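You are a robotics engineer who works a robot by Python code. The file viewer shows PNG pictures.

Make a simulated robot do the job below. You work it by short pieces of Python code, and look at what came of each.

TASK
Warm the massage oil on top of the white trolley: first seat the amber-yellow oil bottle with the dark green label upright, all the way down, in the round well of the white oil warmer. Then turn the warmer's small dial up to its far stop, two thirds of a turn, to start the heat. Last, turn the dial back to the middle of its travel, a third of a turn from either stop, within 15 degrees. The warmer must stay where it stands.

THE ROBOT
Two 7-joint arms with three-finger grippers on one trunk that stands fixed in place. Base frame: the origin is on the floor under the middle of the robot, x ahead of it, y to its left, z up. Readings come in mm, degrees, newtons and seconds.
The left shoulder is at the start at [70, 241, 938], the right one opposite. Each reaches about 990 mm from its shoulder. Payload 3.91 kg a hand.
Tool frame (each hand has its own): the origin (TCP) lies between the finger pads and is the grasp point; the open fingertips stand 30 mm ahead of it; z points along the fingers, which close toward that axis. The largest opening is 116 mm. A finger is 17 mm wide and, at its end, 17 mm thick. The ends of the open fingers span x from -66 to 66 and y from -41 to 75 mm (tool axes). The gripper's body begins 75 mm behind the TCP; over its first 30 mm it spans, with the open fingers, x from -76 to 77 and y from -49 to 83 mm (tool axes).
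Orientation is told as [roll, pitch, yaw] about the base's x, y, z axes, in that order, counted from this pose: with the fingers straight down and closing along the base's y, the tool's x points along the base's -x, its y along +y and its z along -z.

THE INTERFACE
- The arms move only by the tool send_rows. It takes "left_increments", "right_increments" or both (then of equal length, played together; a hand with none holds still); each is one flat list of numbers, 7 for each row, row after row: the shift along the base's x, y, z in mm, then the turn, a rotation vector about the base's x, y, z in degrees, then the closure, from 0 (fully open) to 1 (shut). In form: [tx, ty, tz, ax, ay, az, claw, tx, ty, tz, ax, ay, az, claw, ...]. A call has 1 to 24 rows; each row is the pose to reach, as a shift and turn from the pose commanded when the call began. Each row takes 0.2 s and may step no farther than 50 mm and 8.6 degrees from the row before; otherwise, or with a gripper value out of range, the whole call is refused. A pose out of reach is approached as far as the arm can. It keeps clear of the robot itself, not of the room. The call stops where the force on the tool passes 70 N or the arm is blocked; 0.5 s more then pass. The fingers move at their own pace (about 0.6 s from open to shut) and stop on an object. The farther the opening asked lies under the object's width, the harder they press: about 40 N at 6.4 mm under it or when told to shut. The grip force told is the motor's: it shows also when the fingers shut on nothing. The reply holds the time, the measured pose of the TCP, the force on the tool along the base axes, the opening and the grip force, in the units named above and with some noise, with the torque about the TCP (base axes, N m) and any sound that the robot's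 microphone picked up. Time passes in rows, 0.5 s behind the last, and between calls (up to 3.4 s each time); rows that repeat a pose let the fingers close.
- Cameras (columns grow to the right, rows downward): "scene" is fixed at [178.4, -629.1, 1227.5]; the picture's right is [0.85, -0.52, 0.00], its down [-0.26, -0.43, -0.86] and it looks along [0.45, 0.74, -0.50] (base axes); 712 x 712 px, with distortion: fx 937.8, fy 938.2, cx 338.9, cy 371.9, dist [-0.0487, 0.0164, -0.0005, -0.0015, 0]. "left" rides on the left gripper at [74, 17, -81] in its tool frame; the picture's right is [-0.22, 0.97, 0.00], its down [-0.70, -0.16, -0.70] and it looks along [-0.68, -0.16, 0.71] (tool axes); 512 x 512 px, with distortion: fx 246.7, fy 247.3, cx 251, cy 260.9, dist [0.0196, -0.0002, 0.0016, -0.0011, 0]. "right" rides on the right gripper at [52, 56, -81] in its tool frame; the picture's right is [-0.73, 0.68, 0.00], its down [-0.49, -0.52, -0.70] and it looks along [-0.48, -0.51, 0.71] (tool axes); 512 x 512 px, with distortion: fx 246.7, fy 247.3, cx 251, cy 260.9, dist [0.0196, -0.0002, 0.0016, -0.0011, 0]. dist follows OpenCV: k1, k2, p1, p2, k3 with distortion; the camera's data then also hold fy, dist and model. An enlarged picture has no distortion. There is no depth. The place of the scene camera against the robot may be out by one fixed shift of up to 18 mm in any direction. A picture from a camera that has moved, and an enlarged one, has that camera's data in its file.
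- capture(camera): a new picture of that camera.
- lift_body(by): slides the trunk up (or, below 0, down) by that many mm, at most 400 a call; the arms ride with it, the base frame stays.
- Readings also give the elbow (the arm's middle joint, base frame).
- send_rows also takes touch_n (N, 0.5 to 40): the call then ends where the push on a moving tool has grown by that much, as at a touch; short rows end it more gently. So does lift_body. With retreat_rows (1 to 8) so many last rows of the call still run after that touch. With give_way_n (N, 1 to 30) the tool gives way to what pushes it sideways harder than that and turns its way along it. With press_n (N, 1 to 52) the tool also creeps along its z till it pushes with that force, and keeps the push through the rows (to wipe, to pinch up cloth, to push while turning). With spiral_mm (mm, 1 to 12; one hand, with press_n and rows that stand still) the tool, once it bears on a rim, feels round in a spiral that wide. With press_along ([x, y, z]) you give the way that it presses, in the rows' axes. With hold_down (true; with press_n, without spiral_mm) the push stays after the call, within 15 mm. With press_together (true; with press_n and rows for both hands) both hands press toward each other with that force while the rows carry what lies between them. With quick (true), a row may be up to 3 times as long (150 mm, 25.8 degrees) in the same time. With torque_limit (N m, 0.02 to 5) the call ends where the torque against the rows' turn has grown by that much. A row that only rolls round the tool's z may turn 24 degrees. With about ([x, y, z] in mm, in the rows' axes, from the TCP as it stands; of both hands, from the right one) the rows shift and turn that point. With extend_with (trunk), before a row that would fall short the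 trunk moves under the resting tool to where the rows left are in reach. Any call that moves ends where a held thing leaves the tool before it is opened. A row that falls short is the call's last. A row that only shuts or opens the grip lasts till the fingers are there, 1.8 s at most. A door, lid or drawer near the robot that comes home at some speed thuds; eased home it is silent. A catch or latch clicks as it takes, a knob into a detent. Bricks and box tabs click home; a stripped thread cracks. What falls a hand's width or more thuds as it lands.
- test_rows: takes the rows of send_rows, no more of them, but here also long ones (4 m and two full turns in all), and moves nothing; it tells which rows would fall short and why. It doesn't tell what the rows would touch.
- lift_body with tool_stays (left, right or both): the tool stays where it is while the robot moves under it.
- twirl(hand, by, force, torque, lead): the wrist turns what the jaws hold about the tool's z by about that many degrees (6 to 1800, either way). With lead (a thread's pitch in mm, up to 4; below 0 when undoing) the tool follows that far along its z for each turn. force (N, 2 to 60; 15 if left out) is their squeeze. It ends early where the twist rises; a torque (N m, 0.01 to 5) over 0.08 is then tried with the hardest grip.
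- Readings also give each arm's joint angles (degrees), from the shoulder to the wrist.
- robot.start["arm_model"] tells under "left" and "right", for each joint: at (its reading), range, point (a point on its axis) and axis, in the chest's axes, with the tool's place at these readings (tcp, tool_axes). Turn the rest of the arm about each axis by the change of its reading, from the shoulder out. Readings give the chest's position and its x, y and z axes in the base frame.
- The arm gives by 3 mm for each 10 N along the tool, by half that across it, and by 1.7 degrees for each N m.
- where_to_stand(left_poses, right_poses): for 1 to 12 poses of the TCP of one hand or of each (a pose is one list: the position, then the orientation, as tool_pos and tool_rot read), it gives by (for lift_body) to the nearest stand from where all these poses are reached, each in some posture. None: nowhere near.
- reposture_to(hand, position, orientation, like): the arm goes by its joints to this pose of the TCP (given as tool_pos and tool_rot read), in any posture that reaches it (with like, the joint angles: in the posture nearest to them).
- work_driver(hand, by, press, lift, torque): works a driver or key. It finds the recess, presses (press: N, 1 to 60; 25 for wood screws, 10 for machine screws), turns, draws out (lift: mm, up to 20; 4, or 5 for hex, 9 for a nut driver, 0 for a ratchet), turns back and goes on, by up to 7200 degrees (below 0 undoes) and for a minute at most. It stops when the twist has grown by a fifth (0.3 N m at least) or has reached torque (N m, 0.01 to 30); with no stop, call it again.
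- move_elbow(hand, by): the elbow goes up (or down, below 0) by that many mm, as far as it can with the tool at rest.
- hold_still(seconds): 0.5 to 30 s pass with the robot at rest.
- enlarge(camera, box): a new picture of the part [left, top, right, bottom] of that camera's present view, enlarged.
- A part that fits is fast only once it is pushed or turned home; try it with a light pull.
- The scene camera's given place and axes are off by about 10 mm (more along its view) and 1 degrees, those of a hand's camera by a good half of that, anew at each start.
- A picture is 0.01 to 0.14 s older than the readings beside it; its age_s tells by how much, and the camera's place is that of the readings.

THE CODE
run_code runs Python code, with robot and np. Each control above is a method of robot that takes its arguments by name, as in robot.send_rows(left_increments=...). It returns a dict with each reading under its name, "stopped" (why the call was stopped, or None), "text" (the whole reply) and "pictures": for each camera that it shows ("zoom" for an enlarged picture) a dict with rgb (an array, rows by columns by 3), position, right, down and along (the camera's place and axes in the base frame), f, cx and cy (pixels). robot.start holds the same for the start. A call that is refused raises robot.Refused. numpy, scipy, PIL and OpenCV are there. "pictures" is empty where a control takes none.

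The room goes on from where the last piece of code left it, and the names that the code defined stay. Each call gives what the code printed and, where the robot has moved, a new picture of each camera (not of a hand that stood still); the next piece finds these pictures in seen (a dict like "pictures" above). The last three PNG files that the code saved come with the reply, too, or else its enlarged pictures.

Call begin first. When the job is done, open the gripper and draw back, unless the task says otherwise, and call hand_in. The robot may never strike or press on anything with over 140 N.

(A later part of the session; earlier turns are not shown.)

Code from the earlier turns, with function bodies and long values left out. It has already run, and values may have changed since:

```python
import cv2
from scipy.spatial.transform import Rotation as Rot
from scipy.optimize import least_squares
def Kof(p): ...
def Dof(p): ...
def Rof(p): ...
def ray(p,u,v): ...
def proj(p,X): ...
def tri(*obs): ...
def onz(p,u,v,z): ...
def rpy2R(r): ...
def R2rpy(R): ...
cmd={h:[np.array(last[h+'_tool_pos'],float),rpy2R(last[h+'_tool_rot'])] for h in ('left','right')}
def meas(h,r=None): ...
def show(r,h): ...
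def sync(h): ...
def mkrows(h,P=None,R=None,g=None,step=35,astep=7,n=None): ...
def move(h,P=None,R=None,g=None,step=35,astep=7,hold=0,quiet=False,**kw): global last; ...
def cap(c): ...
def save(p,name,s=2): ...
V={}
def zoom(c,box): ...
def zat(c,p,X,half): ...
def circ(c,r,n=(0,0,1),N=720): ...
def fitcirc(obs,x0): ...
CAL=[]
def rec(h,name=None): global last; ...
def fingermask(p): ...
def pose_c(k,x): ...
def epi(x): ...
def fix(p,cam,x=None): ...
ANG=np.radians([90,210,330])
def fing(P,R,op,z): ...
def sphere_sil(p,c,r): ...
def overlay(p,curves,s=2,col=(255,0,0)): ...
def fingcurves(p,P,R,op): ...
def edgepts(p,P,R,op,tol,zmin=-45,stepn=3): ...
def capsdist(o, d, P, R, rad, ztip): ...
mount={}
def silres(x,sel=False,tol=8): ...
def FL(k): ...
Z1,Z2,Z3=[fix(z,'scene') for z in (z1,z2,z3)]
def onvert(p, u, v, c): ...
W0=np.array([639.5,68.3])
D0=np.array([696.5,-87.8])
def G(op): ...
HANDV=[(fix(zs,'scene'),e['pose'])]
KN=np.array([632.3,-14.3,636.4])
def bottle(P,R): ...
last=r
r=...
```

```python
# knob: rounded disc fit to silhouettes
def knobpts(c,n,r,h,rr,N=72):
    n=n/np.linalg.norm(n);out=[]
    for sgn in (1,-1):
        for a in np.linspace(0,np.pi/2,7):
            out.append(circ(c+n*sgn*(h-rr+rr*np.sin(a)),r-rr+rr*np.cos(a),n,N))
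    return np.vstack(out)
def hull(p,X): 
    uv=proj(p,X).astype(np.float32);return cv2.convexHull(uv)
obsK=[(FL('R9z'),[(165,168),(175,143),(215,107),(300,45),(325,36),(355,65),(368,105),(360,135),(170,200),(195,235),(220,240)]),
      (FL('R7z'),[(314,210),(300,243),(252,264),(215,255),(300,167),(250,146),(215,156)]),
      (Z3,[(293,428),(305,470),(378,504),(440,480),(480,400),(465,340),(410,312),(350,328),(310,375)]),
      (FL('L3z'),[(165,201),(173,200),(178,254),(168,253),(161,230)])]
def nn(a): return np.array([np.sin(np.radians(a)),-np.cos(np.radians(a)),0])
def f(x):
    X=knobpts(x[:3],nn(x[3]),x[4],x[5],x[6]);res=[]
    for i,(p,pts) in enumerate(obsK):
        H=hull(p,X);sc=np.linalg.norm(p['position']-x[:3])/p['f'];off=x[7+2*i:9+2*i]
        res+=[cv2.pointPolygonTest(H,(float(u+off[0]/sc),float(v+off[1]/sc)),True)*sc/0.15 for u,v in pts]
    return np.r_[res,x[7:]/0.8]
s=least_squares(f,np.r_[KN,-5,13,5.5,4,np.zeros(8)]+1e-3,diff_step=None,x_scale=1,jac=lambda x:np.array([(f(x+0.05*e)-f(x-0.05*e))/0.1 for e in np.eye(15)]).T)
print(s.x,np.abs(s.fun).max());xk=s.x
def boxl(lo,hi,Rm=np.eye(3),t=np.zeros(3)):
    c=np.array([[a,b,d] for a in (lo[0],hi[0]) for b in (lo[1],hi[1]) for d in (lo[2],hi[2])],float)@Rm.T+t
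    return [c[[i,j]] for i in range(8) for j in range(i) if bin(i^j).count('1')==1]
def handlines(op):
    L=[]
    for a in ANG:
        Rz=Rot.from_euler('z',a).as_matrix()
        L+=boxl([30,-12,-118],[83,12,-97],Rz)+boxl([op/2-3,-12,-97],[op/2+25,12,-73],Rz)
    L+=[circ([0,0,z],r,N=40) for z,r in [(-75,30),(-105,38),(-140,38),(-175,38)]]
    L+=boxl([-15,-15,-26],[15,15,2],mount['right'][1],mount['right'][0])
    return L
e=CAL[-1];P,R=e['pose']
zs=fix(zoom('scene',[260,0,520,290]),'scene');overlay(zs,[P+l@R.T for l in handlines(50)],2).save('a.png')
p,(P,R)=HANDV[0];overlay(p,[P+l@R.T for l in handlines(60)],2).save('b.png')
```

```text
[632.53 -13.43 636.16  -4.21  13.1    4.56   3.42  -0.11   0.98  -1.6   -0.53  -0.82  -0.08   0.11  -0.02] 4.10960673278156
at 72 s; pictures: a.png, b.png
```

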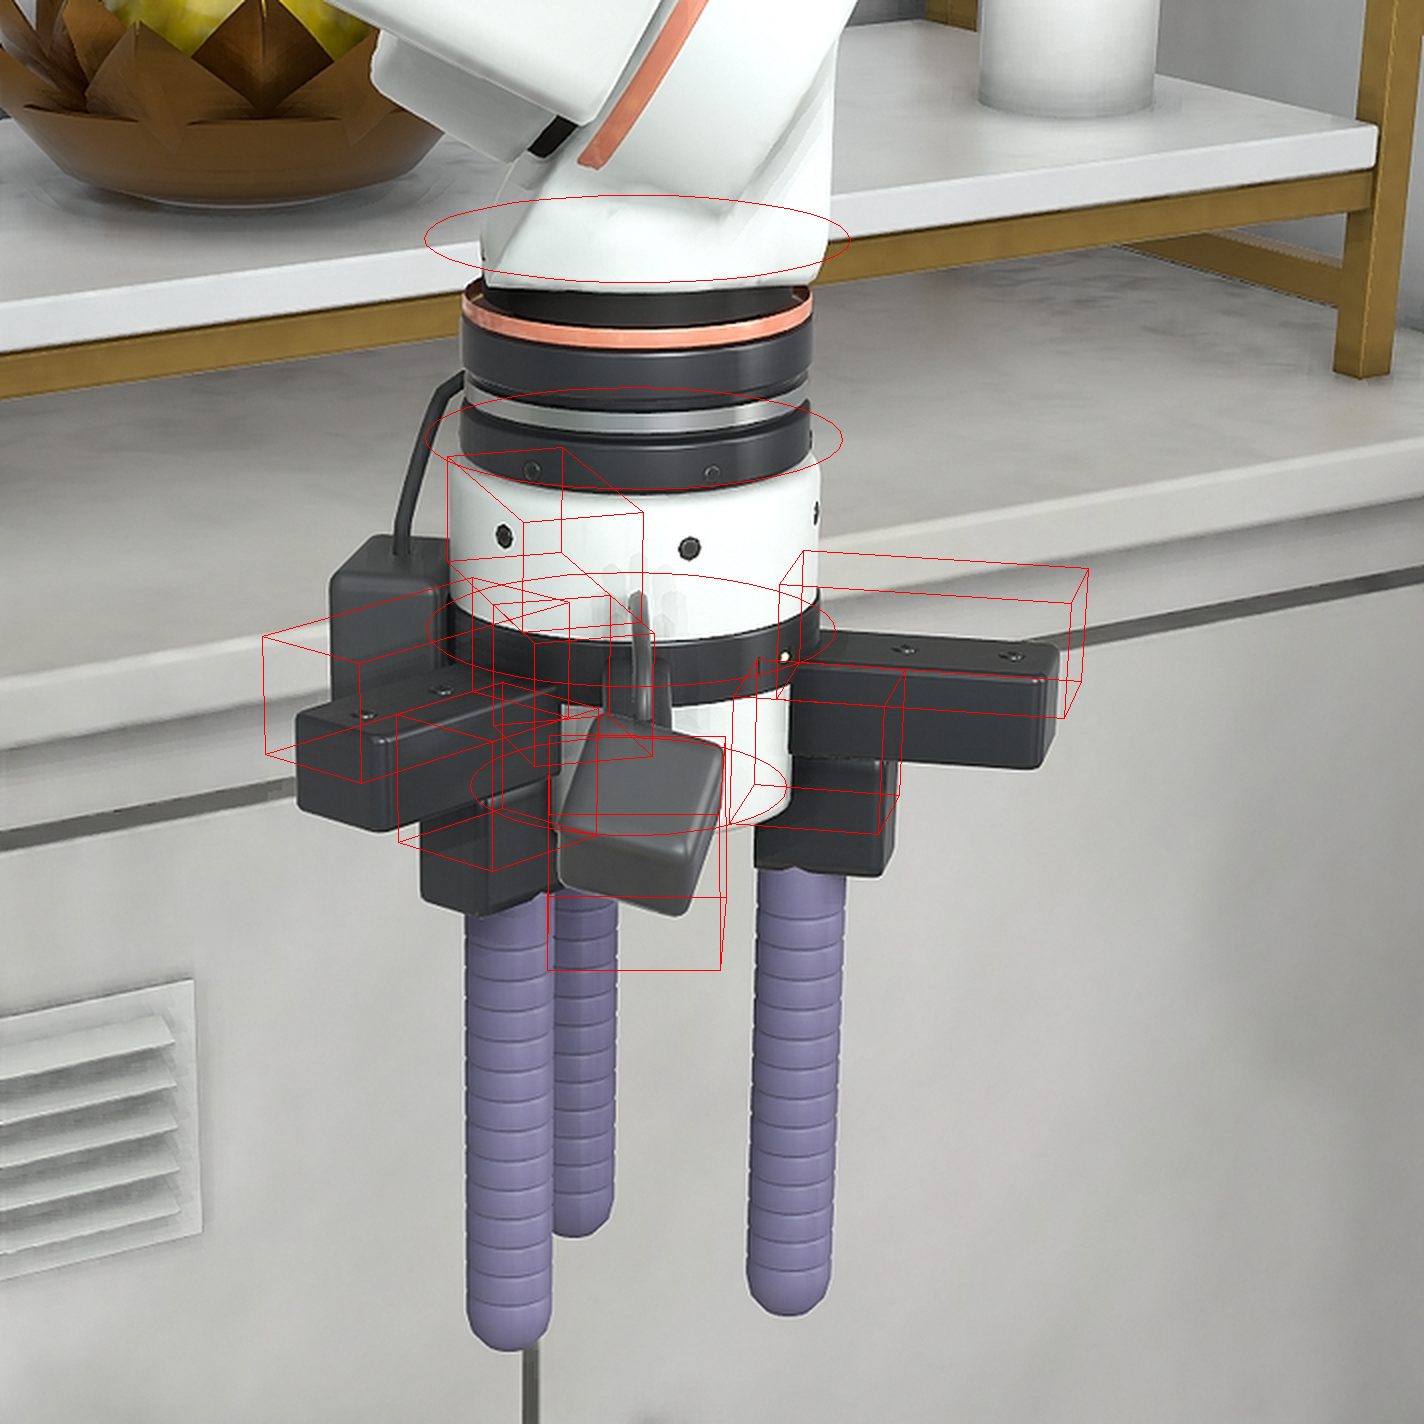

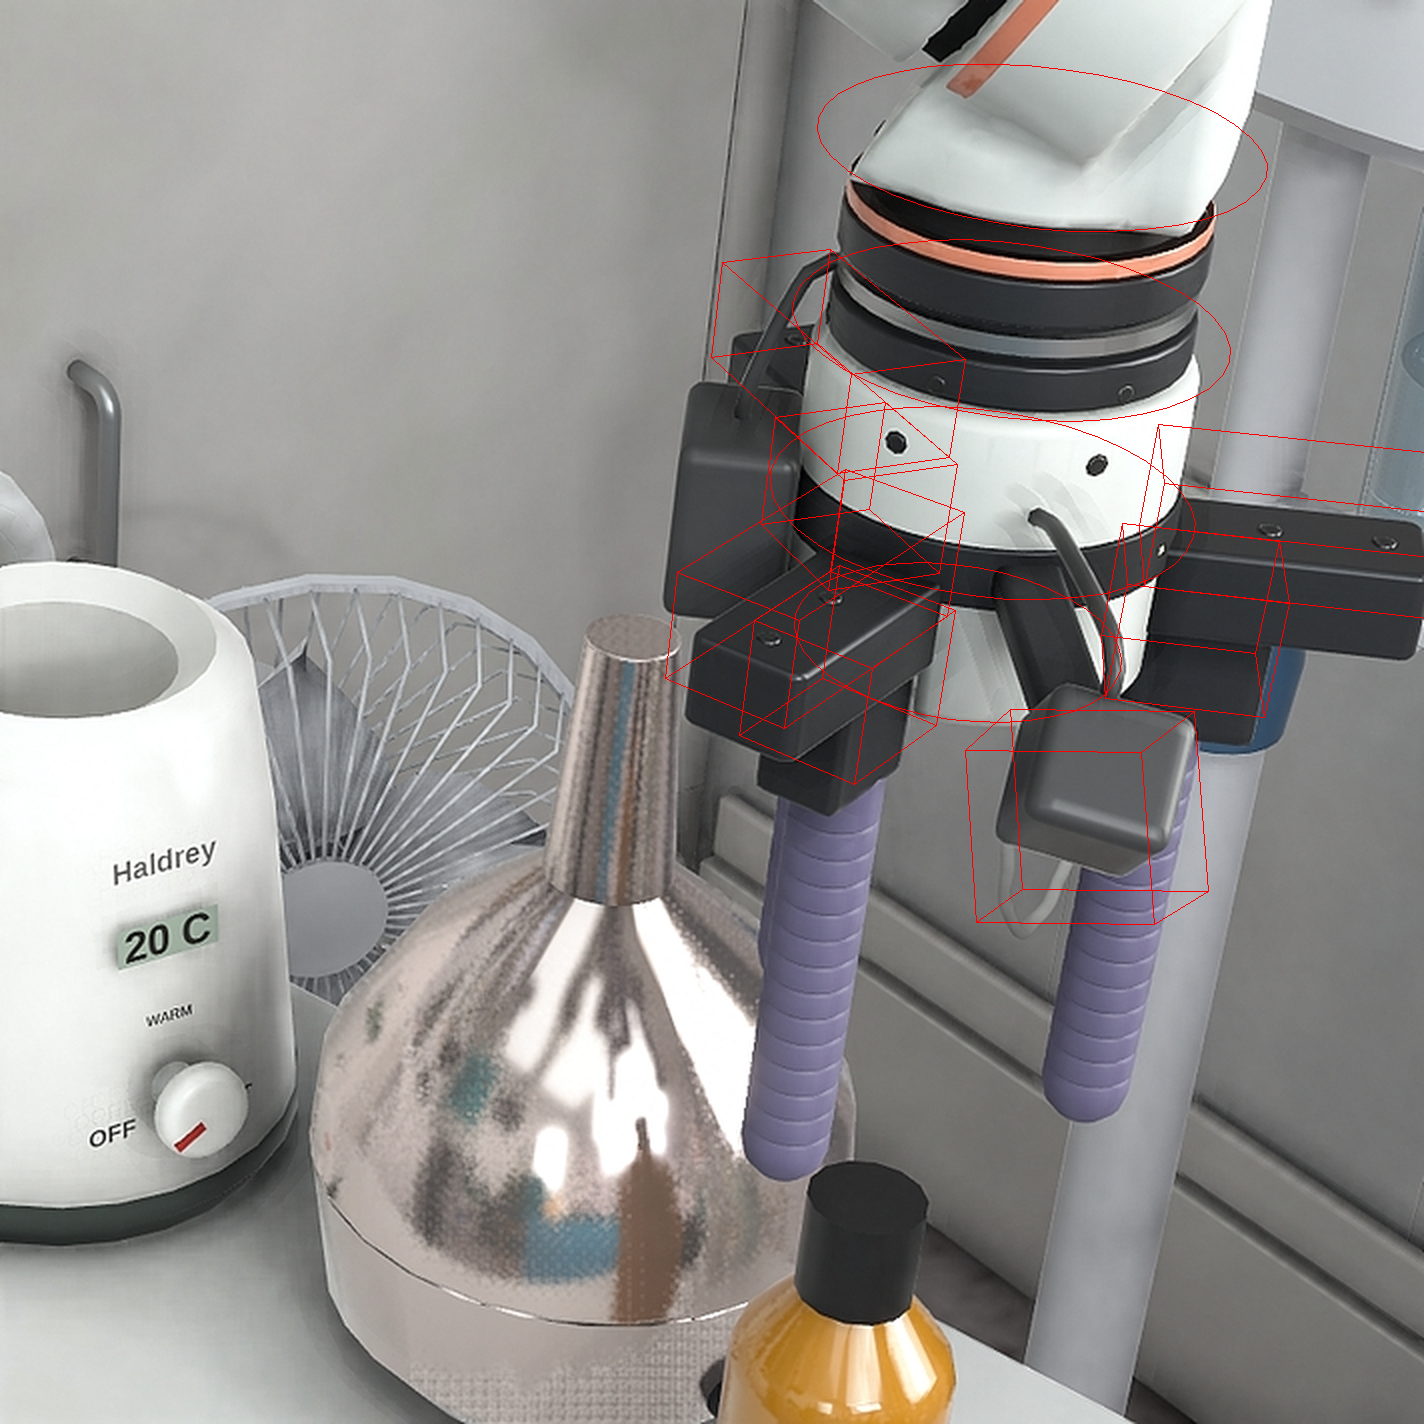

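```python
KN=np.array([632.5,-13.6,636.2]);NA=nn(-4.7)
prof=np.array([(40,589),(55,600),(63,615),(67,635),(68,655),(66.5,672),(60,690),(48,706),(32,721),(15,737),(11,795)],float)
zs=fix(zoom('scene',[410,340,650,590]),'scene')
overlay(zs,[circ([*D0,z],r) for r,z in prof],1).save('a.png')
overlay(FL('L3z'),[circ([*D0,z],r) for r,z in prof],2).save('b.png')
def sd_rev(X,c,pr):
    r=np.hypot(X[:,0]-c[0],X[:,1]-c[1]);q=np.c_[r,X[:,2]]
    pl=np.vstack([[0,pr[0,1]],pr,[0,pr[-1,1]]]);best=np.full(len(X),1e9)
    for a,b in zip(pl[:-1],pl[1:]):
        t=np.clip(((q-a)@(b-a))/((b-a)@(b-a)),0,1);best=np.minimum(best,np.linalg.norm(q-a-t[:,None]*(b-a),axis=1))
    ins=(X[:,2]>pr[0,1])&(X[:,2]<pr[-1,1])&(r<np.interp(X[:,2],pr[:,1],pr[:,0]))
    return np.where(ins,-best,best)
wprof=np.array([(70.5,589),(70.5,600),(52,730),(43,737),(23.6,737.1),(23.6,741),(12,761),(12,785)],float)
def boxp(lo,hi,Rm=np.eye(3),t=np.zeros(3),s=8):
    g=np.stack(np.meshgrid(*[np.linspace(a,b,int((b-a)/s)+2) for a,b in zip(lo,hi)]),-1).reshape(-1,3)
    return g@Rm.T+t
def handpts(op):
    F=[];Bd=[]
    for a in ANG:
        Rz=Rot.from_euler('z',a).as_matrix()
        F.append(np.array([[op/2+8.5,0,z] for z in np.linspace(-66,21.5,30)])@Rz.T)
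        Bd+=[boxp([30,-12,-106],[80,12,-86],Rz),boxp([op/2-2,-12,-87],[op/2+24,12,-64],Rz)]
    Bd+=[circ([0,0,z],35,N=24) for z in np.arange(-175,-74,10)]
    Bd+=[circ([0,0,z],60,N=24) for z in np.arange(-270,-180,15)]
    Bd+=[boxp([-13,-13,-24],[13,13,2],mount['right'][1],mount['right'][0]),boxp([-14,-57,-122],[14,-33,-78])]
    return np.vstack(F),np.vstack(Bd)
HP={}
def clear(P,R,op):
    op=round(op)
    if op not in HP: HP[op]=handpts(op)
    F,Bd=HP[op];F=P+F@R.T;Bd=P+Bd@R.T
    return np.array([sd_rev(F,D0,prof).min()-8.5,sd_rev(Bd,D0,prof).min(),sd_rev(F,W0,wprof).min()-8.5,sd_rev(Bd,W0,wprof).min(),min(F[:,2].min()-8.5,Bd[:,2].min())-589])
EL=np.cross(NA,[0,0,1.])   # to the left as seen from the front
print(EL)
def dialR(al,ph,ro):
    al,ph,ro=np.radians([al,ph,ro])
    e=np.cos(ph)*np.array([0,0,1.])+np.sin(ph)*EL
    u=NA*np.cos(al)+e*np.sin(al);w=e*np.cos(al)-NA*np.sin(al)
    z=-u;y=w;x=np.cross(y,z)
    return np.c_[x,y,z]@Rot.from_euler('z',ro).as_matrix()
for al in (25,35,45,55):
  for ro in (0,30,60,90):
    print('al',al,'ro',ro,end=': ')
    for ph in (15,30,45,60,75,90):
        R=dialR(al,ph,ro);P=KN-R[:,2]*20.5
        print(ph,np.round(clear(P,R,30)).astype(int)[[0,1,2,4]],end=' ')
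    print()
```

```text
[-1.    0.08  0.  ]
al 25 ro 0: 15 [-22 -24   1  23] 30 [-16 -16   1  15] 45 [-11  -8   1   2] 60 [-6  0  1 -9] 75 [ -1   4   1 -21] 90 [  4   7   0 -32] 
al 25 ro 30: 15 [-15 -20   2  24] 30 [-13 -14   2  27] 45 [-11  -8   2  15] 60 [-9 -2  2 -5] 75 [ -7   4   2 -21] 90 [ -4   6   3 -33] 
al 25 ro 60: 15 [-11 -14   6  18] 30 [-4 -5  6 17] 45 [-5 -1  4 19] 60 [-6  1  3 12] 75 [-6  4  1 -7] 90 [ -7   7   0 -28] 
al 25 ro 90: 15 [-20 -25   3  17] 30 [-11 -14   3  11] 45 [-3 -2  2  3] 60 [ 4 10  2 -3] 75 [ 1 10  1 -5] 90 [ -2   8  -1 -12] 
al 35 ro 0: 15 [-17 -19  -3  24] 30 [-11  -8  -3  20] 45 [-5  3 -3 16] 60 [ 0 12 -3  0] 75 [  4  20  -3 -16] 90 [  8  24  -3 -32] 
al 35 ro 30: 15 [-13 -16  -1  25] 30 [-9 -6 -1 26] 45 [-6  3 -1 22] 60 [-4 13 -1  4] 75 [ -2  18  -1 -17] 90 [  0  21  -1 -33] 
al 35 ro 60: 15 [-4 -7  4 20] 30 [-1  4  4 22] 45 [-1  9  2 25] 60 [-1 13  1 20] 75 [-2 18  0 -3] 90 [ -2  22  -2 -28] 
al 35 ro 90: 15 [-14 -18  -1  19] 30 [-5 -4 -1 18] 45 [ 3 10 -1 18] 60 [ 8 22 -2  8] 75 [ 6 24 -3  1] 90 [  3  23  -4 -12] 
al 45 ro 0: 15 [-13 -12  -7  25] 30 [-6  3 -7 21] 45 [-1 15 -6 18] 60 [ 3 25 -6  9] 75 [  6  34  -7 -11] 90 [ 10  40  -7 -32] 
al 45 ro 30: 15 [ -9 -10  -4  27] 30 [-5  3 -4 26] 45 [-3 15 -4 22] 60 [-1 25 -4 11] 75 [  0  32  -4 -13] 90 [  1  36  -4 -33] 
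al 45 ro 60: 15 [ 0  1  3 22] 30 [ 3 11  2 24] 45 [ 2 19  1 26] 60 [ 1 26 -1 25] 75 [ 0 32 -2 -1] 90 [ -1  36  -3 -28] 
al 45 ro 90: 15 [-8 -9 -4 21] 30 [ 0  7 -4 20] 45 [ 8 21 -4 20] 60 [11 35 -5 19] 75 [ 7 37 -6  6] 90 [  4  37  -7 -12] 
al 55 ro 0: 15 [ -8  -5 -10  26] 30 [ -2  13 -10  22] 45 [  1  26 -10  19] 60 [  4  37 -10  17] 75 [  6  47 -10  -7] 90 [ 10  55 -10 -32] 
al 55 ro 30: 15 [-6 -1 -6 30] 30 [-2 13 -7 26] 45 [-1 27 -7 22] 60 [-1 38 -7 18] 75 [ 0 45 -6 -9] 90 [  2  49  -6 -33] 
al 55 ro 60: 15 [ 3  9  1 25] 30 [ 5 20  0 26] 45 [ 4 29 -1 28] 60 [ 2 38 -2 24] 75 [ 0 45 -4  1] 90 [ -1  50  -5 -28] 
al 55 ro 90: 15 [-3 -3 -6 24] 30 [ 5 18 -7 22] 45 [10 32 -7 22] 60 [11 46 -8 22] 75 [ 7 50 -9 11] 90 [  4  51 -10 -12]
at 72 s; pictures: a.png, b.png
```

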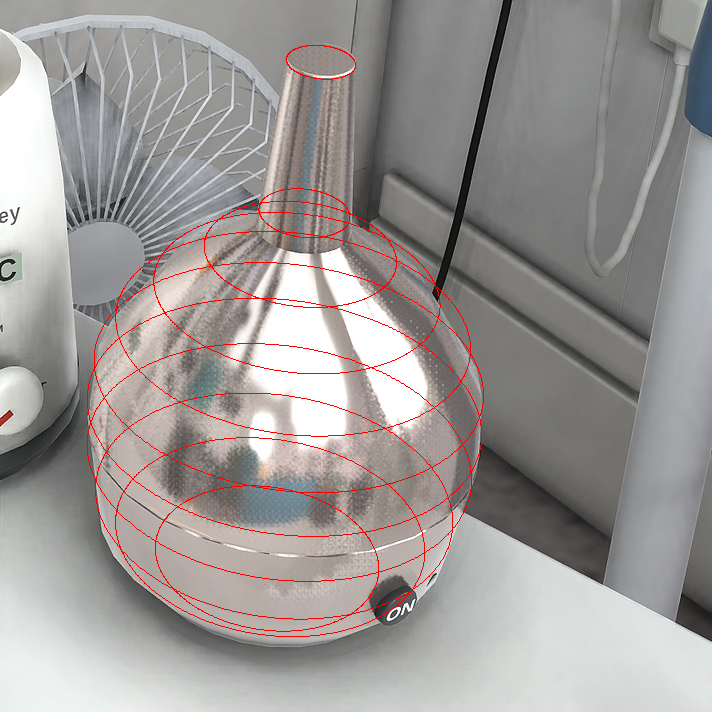

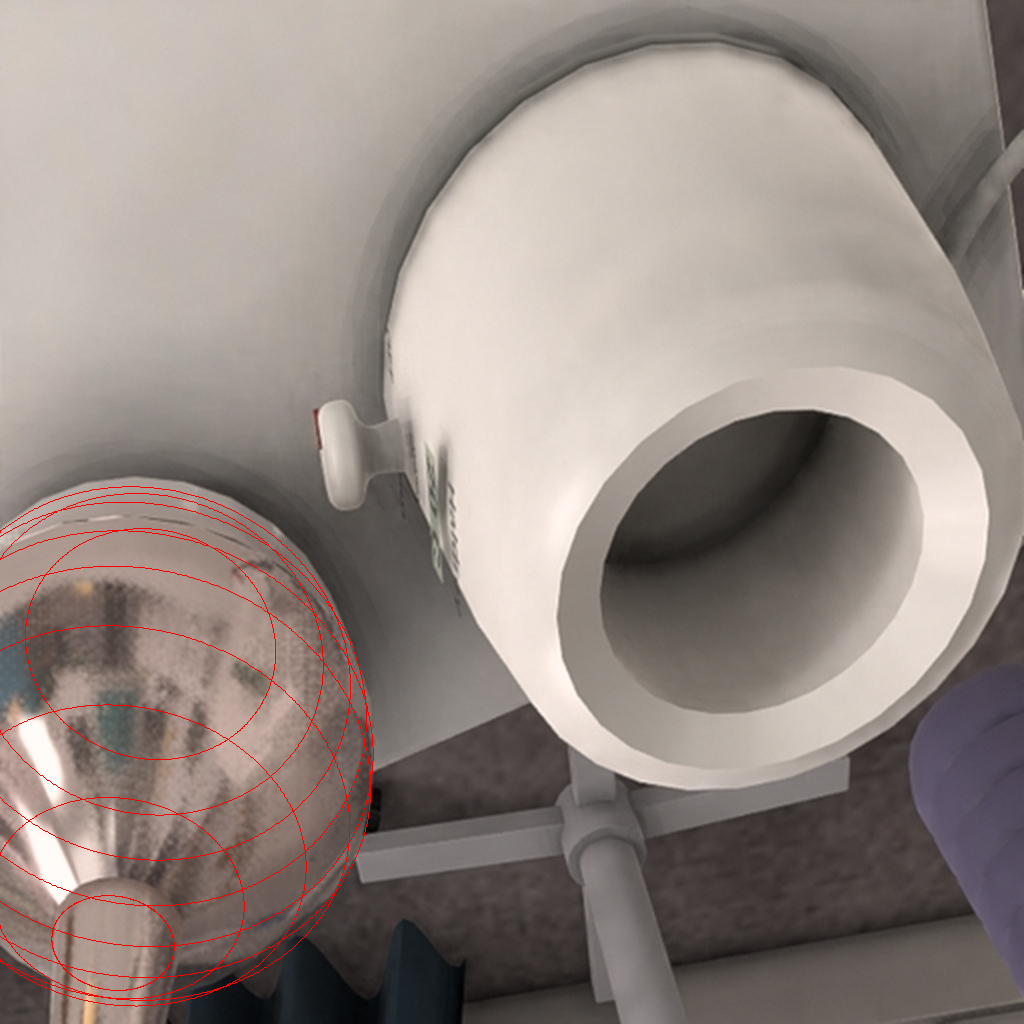

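```python
ZD=zs
silD=[(ZD,[(87,420),(92,375),(105,335),(130,297),(165,262),(205,232),(260,202),(350,210),(400,248),(440,290),(470,340),(484,400),(478,450),(466,505),(455,555),(420,600),(370,633),(290,646),(210,632),(140,590),(100,530),(93,470)]),
      (FL('L3z'),[(186,380),(180,335),(160,290),(130,260),(70,238),(20,248),(180,420),(160,455),(120,485)]),
      (FL('R5z'),[(28,300),(35,260),(60,205),(100,172),(200,165),(245,205),(270,260),(276,310),(262,360),(230,398),(55,365),(85,402)])]
zk=np.array([589,597,612,630,648,665,682,698,714,730.])
def f(x):
    X=np.vstack([circ([x[0],x[1],z],r,N=90) for z,r in zip(zk,x[2:])]);res=[]
    for p,pts in silD:
        H=hull(p,X);sc=np.linalg.norm(p['position']-[*D0,650])/p['f']
        res+=[cv2.pointPolygonTest(H,(float(u),float(v)),True)*sc for u,v in pts]
    return np.r_[res,0.1*np.diff(x[2:],2),0.03*(x[2:]-np.interp(zk,prof[:,1],prof[:,0]))]
x0=np.r_[D0,np.interp(zk,prof[:,1],prof[:,0])]
s=least_squares(f,x0,jac=lambda x:np.array([(f(x+0.1*e)-f(x-0.1*e))/0.2 for e in np.eye(len(x))]).T)
print(s.x,np.abs(s.fun).max())
prof=np.vstack([np.c_[s.x[2:],zk],[(15,738),(11,795)]]);D0=s.x[:2]
UP=np.array([0,0,1.]);ER=-EL
def mdir(b): b=np.radians(b);return UP*np.cos(b)+ER*np.sin(b)
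def sd_knob(X):
    d=X-KN;a=d@NA;r=np.linalg.norm(d-np.outer(a,NA),axis=1)
    return np.hypot(np.maximum(r-11.1,0),np.maximum(np.abs(a)-2.6,0))-2
def tipoff(op,k): return np.array([(op/2+8.5)*np.cos(ANG[k]),(op/2+8.5)*np.sin(ANG[k]),21.2])
def evalpose(R,op,k,betas):
    out=[]
    for b in betas:
        P=KN+21.6*mdir(b)-R@tipoff(op,k)
        c=clear(P,R,op);F=P+HP[round(op)][0]@R.T
        oth=np.delete(F.reshape(3,30,3),k,0).reshape(-1,3)
        out.append(np.r_[c,sd_knob(oth).min()-8.5])
    return np.min(out,0)
res=[]
for al in (50,60,70,80):
  for ph in (15,25,35,45,55):
    for ro in range(0,360,20):
      for op in (4,14,26,50):
        R=dialR(al,ph,ro)
        c=evalpose(R,op,0,(-40,5,45))
        res.append((min(c[0],c[1]*.6,c[2],c[3]*.6,c[4]*.6,c[5]*1.5),al,ph,ro,op,c))
res.sort(key=lambda a:-a[0])
for a in res[:25]: print(round(a[0],1),a[1:5],a[5])
```

```text
[696.71 -87.89  47.78  57.04  63.86  65.93  67.17  67.17  61.1   51.    37.41  21.56] 3.6183854343395385
7.1 (70, 15, 60, 50) [ 7.05 34.58 11.09 21.6  29.59 19.1 ]
6.8 (60, 15, 60, 50) [ 6.84 25.14 11.05 35.63 21.94 19.11]
5.2 (80, 15, 60, 50) [ 7.96 43.71 11.14  8.7  37.75 19.1 ]
4.9 (50, 15, 80, 50) [ 4.95 12.13  6.22 49.96 19.09 20.9 ]
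4.9 (50, 15, 60, 50) [ 4.95 15.05 11.01 50.1  15.04 19.11]
4.2 (50, 25, 80, 50) [ 6.89 19.82  4.24 49.21 13.25 20.74]
3.8 (60, 15, 80, 50) [ 8.13 20.17  3.81 36.57 24.21 23.05]
3.7 (80, 25, 60, 50) [ 5.14 49.04 11.14  6.15 29.18 16.79]
3.1 (70, 25, 60, 50) [ 3.09 38.81 11.09 20.66 25.88 16.79]
2.2 (50, 15, 80, 26) [ 4.95  3.67  3.21 51.8  31.51  5.04]
2.1 (50, 25, 80, 26) [ 6.89 19.82  2.12 50.13 27.76  2.03]
1.9 (60, 25, 60, 50) [ 1.91 29.6  11.05 35.64 18.71 16.79]
1.8 (70, 15, 80, 50) [10.7  31.12  1.76 23.25 29.88 22.41]
1.7 (80, 35, 60, 50) [ 1.7  53.28 11.15  6.42 20.45 15.31]
1.7 (60, 15, 80, 26) [ 8.13 11.29  1.66 38.51 34.78  4.56]
1.6 (60, 25, 80, 50) [10.01 30.28  1.61 34.97 18.05 20.38]
1.6 (50, 25, 60, 50) [ 1.59 20.65 11.01 51.23 12.23 16.8 ]
1.5 (50, 35, 80, 50) [ 8.77 26.74  1.52 50.75  8.65 18.41]
1.0 (50, 35, 240, 4) [ 1.22 16.43  1.04 62.12 53.79  5.21]
1.0 (50, 45, 240, 4) [ 3.58 19.96  0.98 63.94 53.81  7.66]
0.9 (50, 55, 240, 4) [ 5.74 21.37  0.94 66.44 46.38  9.88]
0.9 (80, 55, 260, 4) [ 0.87 60.02  1.21 22.35 53.8   8.62]
0.7 (70, 55, 260, 4) [ 0.66 49.68  2.03 38.24 53.81  7.91]
0.6 (60, 55, 260, 4) [ 0.61 38.45  3.19 54.25 45.86  7.24]
0.5 (60, 25, 80, 26) [10.01 28.39  0.51 36.71 30.84  1.83]
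at 72 s; pictures: none, as the robot has not moved
```

```python
def evalpose(R,op,k,betas):
    out=[]
    for b in betas:
        P=KN+21.6*mdir(b)-R@tipoff(op,k)
        c=clear(P,R,op);F=(P+HP[round(op)][0]@R.T).reshape(3,30,3)
        oth=np.delete(F,k,0).reshape(-1,3)
        own=sd_knob(F[k]); 
        out.append(np.r_[c,sd_knob(oth).min()-8.5,own.min()-own[-1]])
    return np.min(out,0)
for name,betas in (('cw',(-5,25,50)),('ccw',(5,-25,-50)),('both',(-45,0,50))):
  res=[]
  for al in (45,55,65,75):
   for ph in (0,10,20,30,45):
    for ro in (40,50,60,70,80):
      for op in (30,40,50,64,80):
        R=dialR(al,ph,ro)
        c=evalpose(R,op,0,betas)
        res.append((min(c[0],c[1]*.6,c[2],c[3]*.6,c[4]*.6,c[5]*1.5)+5*c[6],al,ph,ro,op,c))
  res.sort(key=lambda a:-a[0]);print(name)
  for a in res[:10]: print(round(a[0],1),a[1:5],a[5])
```

```text
cw
9.8 (75, 10, 60, 80) [ 9.96 34.37 11.12 16.41 26.46 44.54  0.  ]
9.6 (75, 10, 70, 50) [ 9.96 32.46  9.75 16.05 34.49 19.88  0.  ]
9.6 (75, 10, 80, 80) [ 9.96 31.05  9.98 16.   27.36 47.07  0.  ]
9.3 (65, 20, 70, 64) [ 9.39 31.01 11.08 26.55 15.57 29.63  0.  ]
9.3 (75, 10, 70, 64) [ 9.96 32.46 11.12 15.44 30.77 31.62  0.  ]
9.1 (75, 20, 60, 80) [11.49 42.82 11.12 15.19 20.25 42.5   0.  ]
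8.8 (75, 10, 60, 64) [ 9.96 34.37 11.12 14.62 30.72 30.9   0.  ]
8.7 (75, 10, 70, 80) [ 9.96 32.46 11.12 14.44 26.52 45.21  0.  ]
8.3 (65, 20, 70, 50) [ 9.39 31.01  8.32 26.28 21.92 17.76  0.  ]
8.1 (75, 0, 80, 80) [ 8.06 21.93 11.12 18.42 38.32 49.78  0.  ]
ccw
11.1 (75, 30, 60, 30) [13.14 58.16 11.12 23.43 31.98 11.64  0.  ]
11.1 (75, 30, 60, 40) [13.44 58.95 11.12 23.9  27.65 19.27  0.  ]
11.1 (75, 30, 70, 50) [21.14 63.46 11.12 23.73 23.72 28.1   0.  ]
11.1 (75, 30, 60, 50) [14.42 60.53 11.12 24.58 23.32 27.24  0.  ]
11.1 (75, 20, 50, 80) [14.04 55.22 11.12 28.16 20.47 54.62  0.  ]
11.1 (75, 20, 60, 30) [15.71 52.87 11.12 22.59 36.78 15.4   0.  ]
11.1 (75, 20, 60, 40) [16.66 54.33 11.12 23.   33.47 23.02  0.  ]
11.1 (75, 20, 60, 50) [18.3  56.18 11.12 23.73 30.17 30.96  0.  ]
11.1 (75, 20, 60, 64) [21.18 57.23 11.12 25.   25.54 42.39  0.  ]
11.1 (75, 20, 70, 40) [21.18 55.64 11.12 22.71 32.26 23.85  0.  ]
both
9.8 (75, 10, 60, 80) [ 9.96 34.37 11.11 16.41 26.46 44.54  0.  ]
9.6 (75, 10, 70, 50) [ 9.96 32.46  9.75 16.05 34.49 19.88  0.  ]
9.6 (75, 10, 80, 80) [ 9.96 31.05  9.98 16.   27.36 47.07  0.  ]
9.3 (65, 20, 70, 64) [ 9.39 31.01 11.06 26.55 15.57 29.63  0.  ]
9.3 (75, 10, 70, 64) [ 9.96 32.46 11.11 15.44 30.77 31.62  0.  ]
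9.1 (75, 20, 60, 80) [11.49 42.82 11.11 15.19 20.25 42.5   0.  ]
8.8 (75, 10, 60, 64) [ 9.96 34.37 11.11 14.62 30.72 30.9   0.  ]
8.7 (75, 10, 70, 80) [ 9.96 32.46 11.11 14.44 26.52 45.21  0.  ]
8.3 (65, 20, 70, 50) [ 9.39 31.01  8.32 26.28 21.92 17.76  0.  ]
8.1 (75, 0, 80, 80) [ 8.06 21.93 11.11 18.42 38.32 49.78  0.  ]
at 72 s; pictures: none, as the robot has not moved
```

```python
OP=72;KF=1
for al,ph,ro in [(70,15,70),(70,15,65),(68,15,70),(72,12,70),(70,12,72)]:
    R=dialR(al,ph,ro-120);print(al,ph,ro,R2rpy(R),evalpose(R,OP,KF,(-45,0,25,50)))
RD=dialR(70,14,70-120);TO=RD@tipoff(OP,KF);U=-RD[:,2]
def tcp(tip): return np.array(tip)-TO
top=KN+21.6*UP
for h in (200,150,100,60,30,10): print(h,tcp(top+U*h),clear(tcp(top+U*h),RD,OP))
p0,Rc=cmd['right'];rows=[]
for P,R in [(np.array([560,-80,880]),Rc),(tcp(top+U*180),RD),(tcp(top),RD),(tcp(KN+21.6*mdir(50)),RD),(tcp(KN+21.6*mdir(-50)),RD)]:
    rows+=list(P-p0)+list(Rot.from_matrix(R@Rc.T).as_rotvec(degrees=True))+[G(OP)]
print(robot.test_rows(right_increments=[float(a) for a in rows])['text'])
move('right',[560,-80,880],g=G(OP))
move('right',tcp(top+U*180),RD,step=25,astep=6,hold=1)
```

```text
70 15 70 [  0.89 -24.8   47.76] [ 9.69 29.93 11.09 44.2  19.98 37.38  0.  ]
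70 15 65 [ -1.42 -24.78  53.27] [ 9.69 28.19 11.09 43.35 20.01 36.84  0.  ]
68 15 70 [  2.19 -26.33  47.72] [ 9.21 27.98 11.08 47.09 18.13 37.45  0.  ]
72 12 70 [  2.16 -21.42  46.8 ] [ 9.61 28.92 11.09 41.67 24.16 38.02  0.  ]
70 12 72 [  4.31 -22.81  44.55] [ 9.13 27.84 11.08 44.98 22.42 38.41  0.  ]
200 [535.83 -95.91 844.32] [105.21 166.97 143.67 214.35 210.8 ]
150 [548.56 -79.8  798.73] [ 85.8  124.33  98.67 170.82 165.21]
100 [561.29 -63.69 753.14] [ 60.92  89.37  60.62 131.95 119.62]
60 [571.47 -50.8  716.67] [37.68 66.59 40.03 95.5  83.15]
30 [579.11 -41.13 689.32] [25.94 57.5  25.36 68.91 55.8 ]
10 [584.2  -34.69 671.08] [21.9  53.35 15.79 53.11 37.56]
every row is in reach
stop: None | pos [557.2, -80.4, 878.5] rot [-0.2, 0.0, 104.7] F [0.4, -0.5, -0.2] M [0.05, -0.03, -0.01] open 72.3 gf 0.1
   joints [156.6, 5.2, 26.7, 100.5, 3.0, -71.8, -53.5] elbow [243.2, -259.4, 1264.3] chest [3.7, 0.1, 938.1]
   > right joints allow a turn about the tool's z of: [100.0, -210.0]
stop: None | pos [538.2, -89.7, 824.9] rot [1.9, -24.2, 47.3] F [1.0, -0.3, 0.0] M [-0.01, -0.02, 0.0] open 72.3 gf 0.1
   joints [163.2, 9.3, 16.8, 121.8, 12.3, -29.4, -32.7] elbow [206.5, -292.7, 1282.3] chest [3.6, 0.2, 938.1]
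   > right joints allow a turn about the tool's z of: [160.0, -210.0]
at 76 s; pictures: scene, right
```

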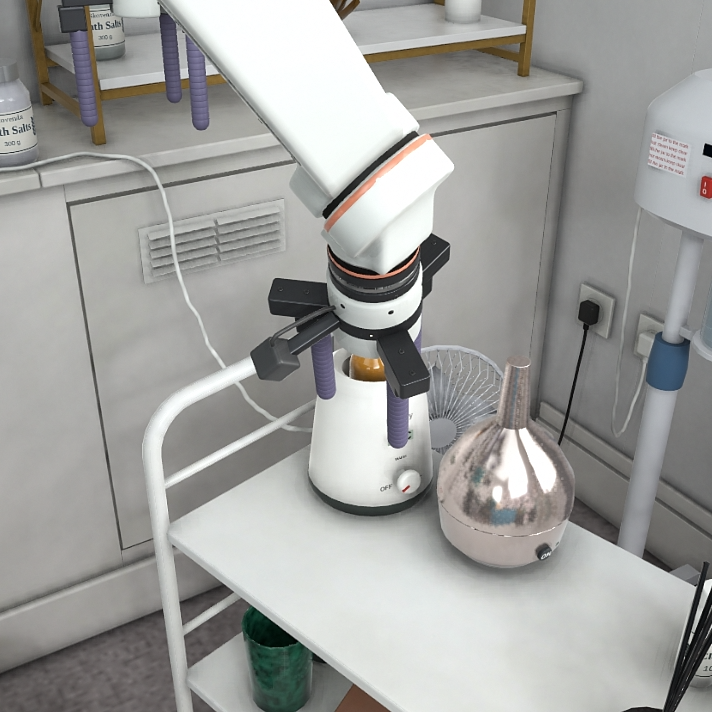

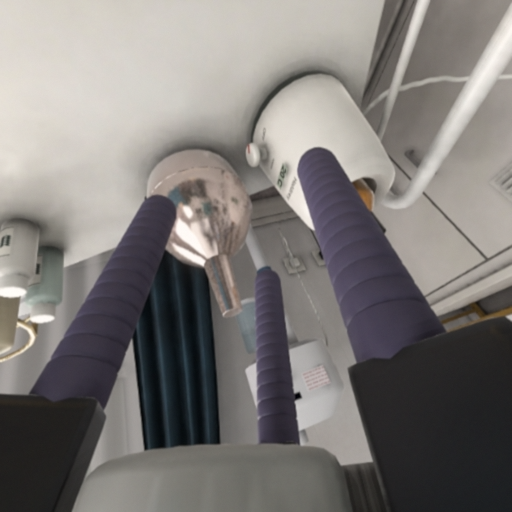

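```python
print(cmd['right'][0],meas('right')[0])
r=move('right',tcp(top+U*70),step=15,touch_n=4)
if not r['stopped']: r=move('right',tcp(top+U*15),step=5,touch_n=3)
def knobcurves(): return [circ(KN+NA*1.15,13.1,NA),circ(KN-NA*1.15,13.1,NA),circ(KN+NA*4.56,9.7,NA)]
def look(ov=True,half=43):
    global last,LK
    r=robot.hold_still(seconds=0.5);last=r;P,R=meas('right')
    p=fix(cap('right'),'right');zr=fix(zat('right',p,KN+[0,0,6],half),'right')
    zs=fix(zoom('scene',[348,422,468,542]),'scene')
    tip=P+R@tipoff(r['right_opening'],KF)
    d=tip-KN;print('tip rel knob (right,front,up)',np.array([d@ER,d@NA,d@UP]),'F',r['right_ft_force'],'cmd-meas',cmd['right'][0]-P)
    if ov:
        overlay(zr,knobcurves()+[sphere_sil(zr,tip,8.4)],2).save('a.png');overlay(zs,knobcurves()+[sphere_sil(zs,tip,8.4)],1).save('b.png')
    LK=dict(zr=zr,zs=zs,tip=tip,P=P,R=R);return LK
_=look()
```

```text
[540.92 -89.47 826.08] [538.2 -89.7 824.9]
stop: None | pos [567.9, -54.1, 725.7] rot [1.8, -24.2, 47.4] F [0.0, 0.3, 0.6] M [-0.03, 0.0, 0.0] open 72.3 gf 0.1
   joints [147.4, 4.7, 19.5, 117.1, 8.8, -15.9, -36.5] elbow [294.8, -261.7, 1235.8] chest [4.1, 0.3, 938.1]
   > right joints allow a turn about the tool's z of: [150.0, -210.0]
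stop: None | pos [581.1, -35.9, 674.6] rot [1.9, -24.2, 47.4] F [1.2, 0.4, 0.8] M [0.0, -0.02, -0.01] open 72.3 gf 0.0
   joints [139.3, 2.1, 20.3, 113.1, 7.3, -10.7, -37.7] elbow [335.1, -243.6, 1200.6] chest [4.2, 0.4, 938.1]
   > right joints allow a turn about the tool's z of: [160.0, -210.0]
tip rel knob (right,front,up) [-4.93  4.91 34.38] F [-0.1, 0.7, -0.8] cmd-meas [ 1.63 -0.3   0.94]
at 84 s; pictures: scene, right, a.png, b.png
```

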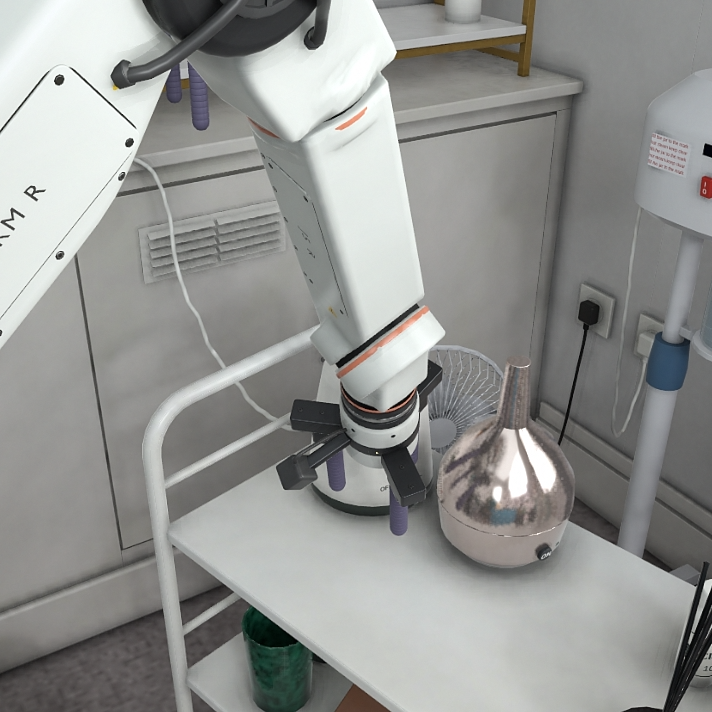

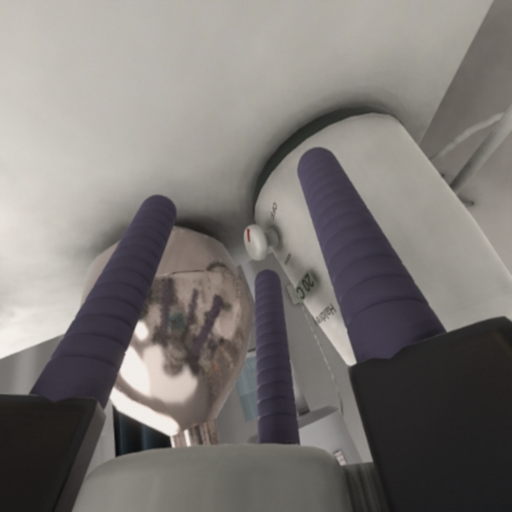

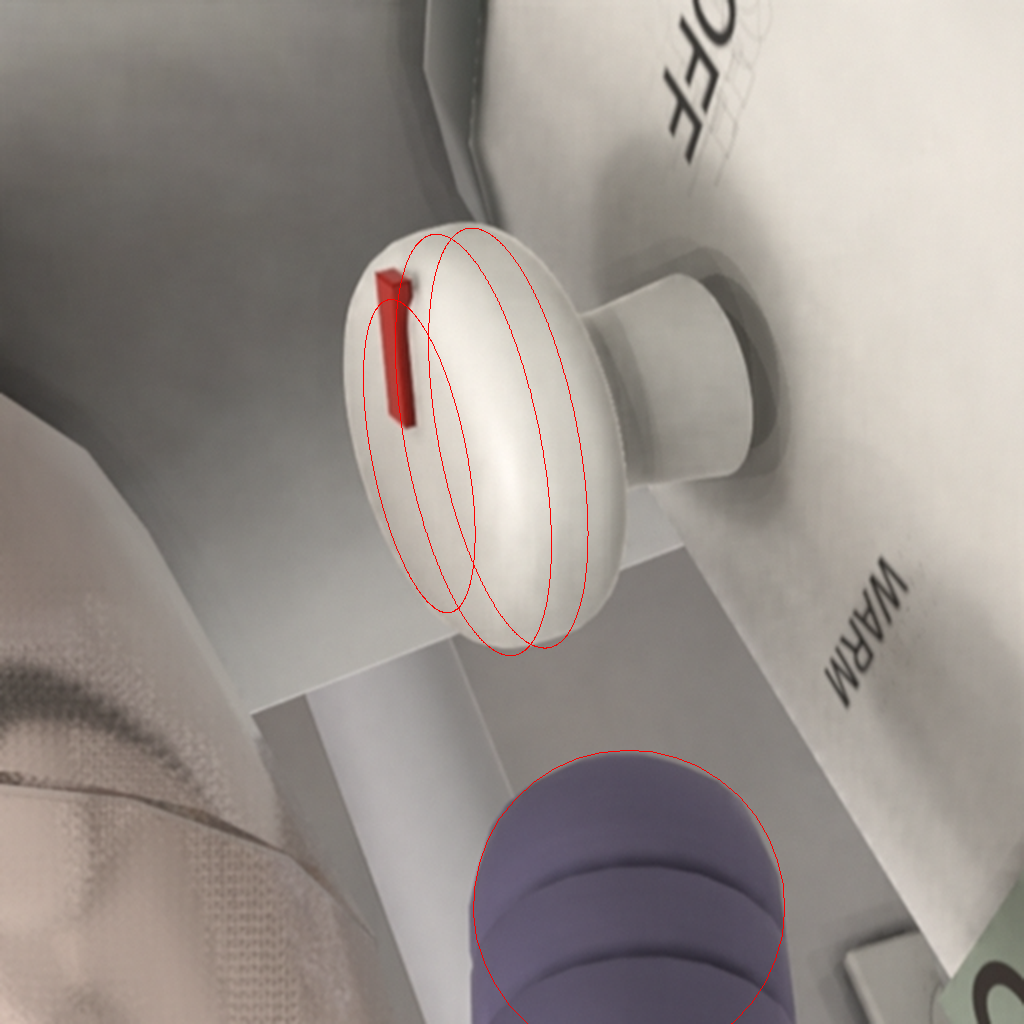

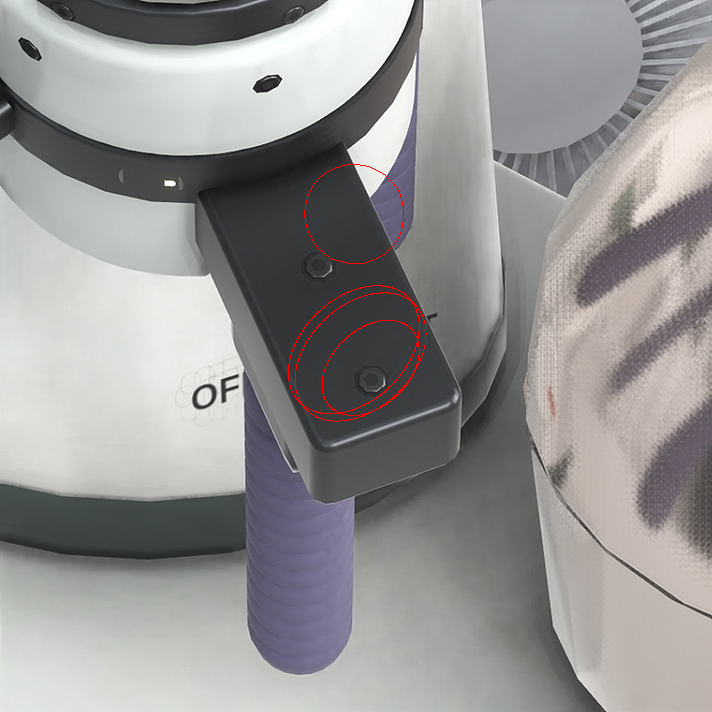

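```python
def dialang(p,verbose=False):
    a=p['rgb'].astype(float);m=(a[...,0]>1.7*a[...,1])&(a[...,0]>1.7*a[...,2])&(a[...,0]>55)
    v,u=np.nonzero(m)
    if len(u)<30: return None
    d=np.c_[(u-p['cx'])/p['f'],(v-p['cy'])/p['f'],np.ones(len(u))]@Rof(p)
    c=KN+NA*5.3;t=((c-p['position'])@NA)/(d@NA);X=p['position']+d*t[:,None]-c
    q=np.c_[X@ER,X@UP];k=np.linalg.norm(q,axis=1)<18;q=q[k]
    if len(q)<30: return None
    mu=q.mean(0);w,E=np.linalg.eigh(np.cov(q.T));ax=E[:,1]*np.sign(E[:,1]@mu)
    return dict(axis=round(float(np.degrees(np.arctan2(ax[0],ax[1]))),1),cen=round(float(np.degrees(np.arctan2(mu[0],mu[1]))),1),r=round(float(np.linalg.norm(mu)),1),sd=np.sqrt(w).round(1),n=len(q))
print(dialang(LK['zr']),dialang(Z3),dialang(FL('R7z')))
ZS0=LK['zs']
OFF=np.array([1.3,-0.2,0.6])   # commanded minus measured
def tipcmd(b,rad,n=0): return tcp(KN+rad*mdir(b)+NA*n)+OFF
def force(sec=0.6):
    global last
    last=robot.hold_still(seconds=sec);return np.array(last['right_ft_force']),np.array(last['right_moment'])
move('right',tipcmd(0,25),step=3,hold=2,quiet=True)
F0,M0=force(2);print(F0,M0)
_=look()
for rad in np.arange(24,18,-0.5):
    move('right',tipcmd(0,rad),hold=1,quiet=True);F,M=force()
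    d=meas('right')[0]+TO-KN
    print(rad,F-F0,np.array([d@ER,d@NA,d@UP]))
    if (F-F0)[2]>3.5: break
_=look();print(dialang(LK['zr']))
```

```text
{'axis': -117.9, 'cen': -125.6, 'r': 7.4, 'sd': array([1.4, 2.8]), 'n': 984} {'axis': -121.6, 'cen': -121.0, 'r': 6.6, 'sd': array([1. , 2.7]), 'n': 1262} {'axis': -121.2, 'cen': -108.6, 'r': 7.8, 'sd': array([0.8, 2.7]), 'n': 494}
[-0.5  0.  -0.6] [ 0.01 -0.01  0.  ]
tip rel knob (right,front,up) [-0.12  1.2  24.78] F [-0.1, 0.6, -0.3] cmd-meas [1.65 1.04 0.86]
24.0 [1.5 0.9 1. ] [ 0.62  0.79 23.84]
23.5 [-0.3  0.1  0.7] [-0.57  0.99 23.34]
23.0 [0.9 0.2 0.4] [-0.57  0.99 23.34]
22.5 [ 0.2  0.1 -0.2] [-0.22  0.36 22.24]
22.0 [ 0.  -0.4  0.6] [-0.22  0.36 22.24]
21.5 [0.6 0.3 0.2] [-0.22  0.36 22.24]
21.0 [ 1.4 -0.6  2.4] [-0.73  0.3  21.74]
20.5 [ 0.4 -0.4  2.8] [-0.73  0.3  21.64]
20.0 [-0.9  1.   5. ] [-0.11  1.75 22.44]
tip rel knob (right,front,up) [ 0.02  1.63 22.83] F [-1.0, 0.1, 4.8] cmd-meas [ 1.55  1.54 -1.84]
{'axis': -115.6, 'cen': -106.1, 'r': 7.0, 'sd': array([1.4, 2.9]), 'n': 1117}
at 98 s; pictures: scene, right, a.png, b.png
```

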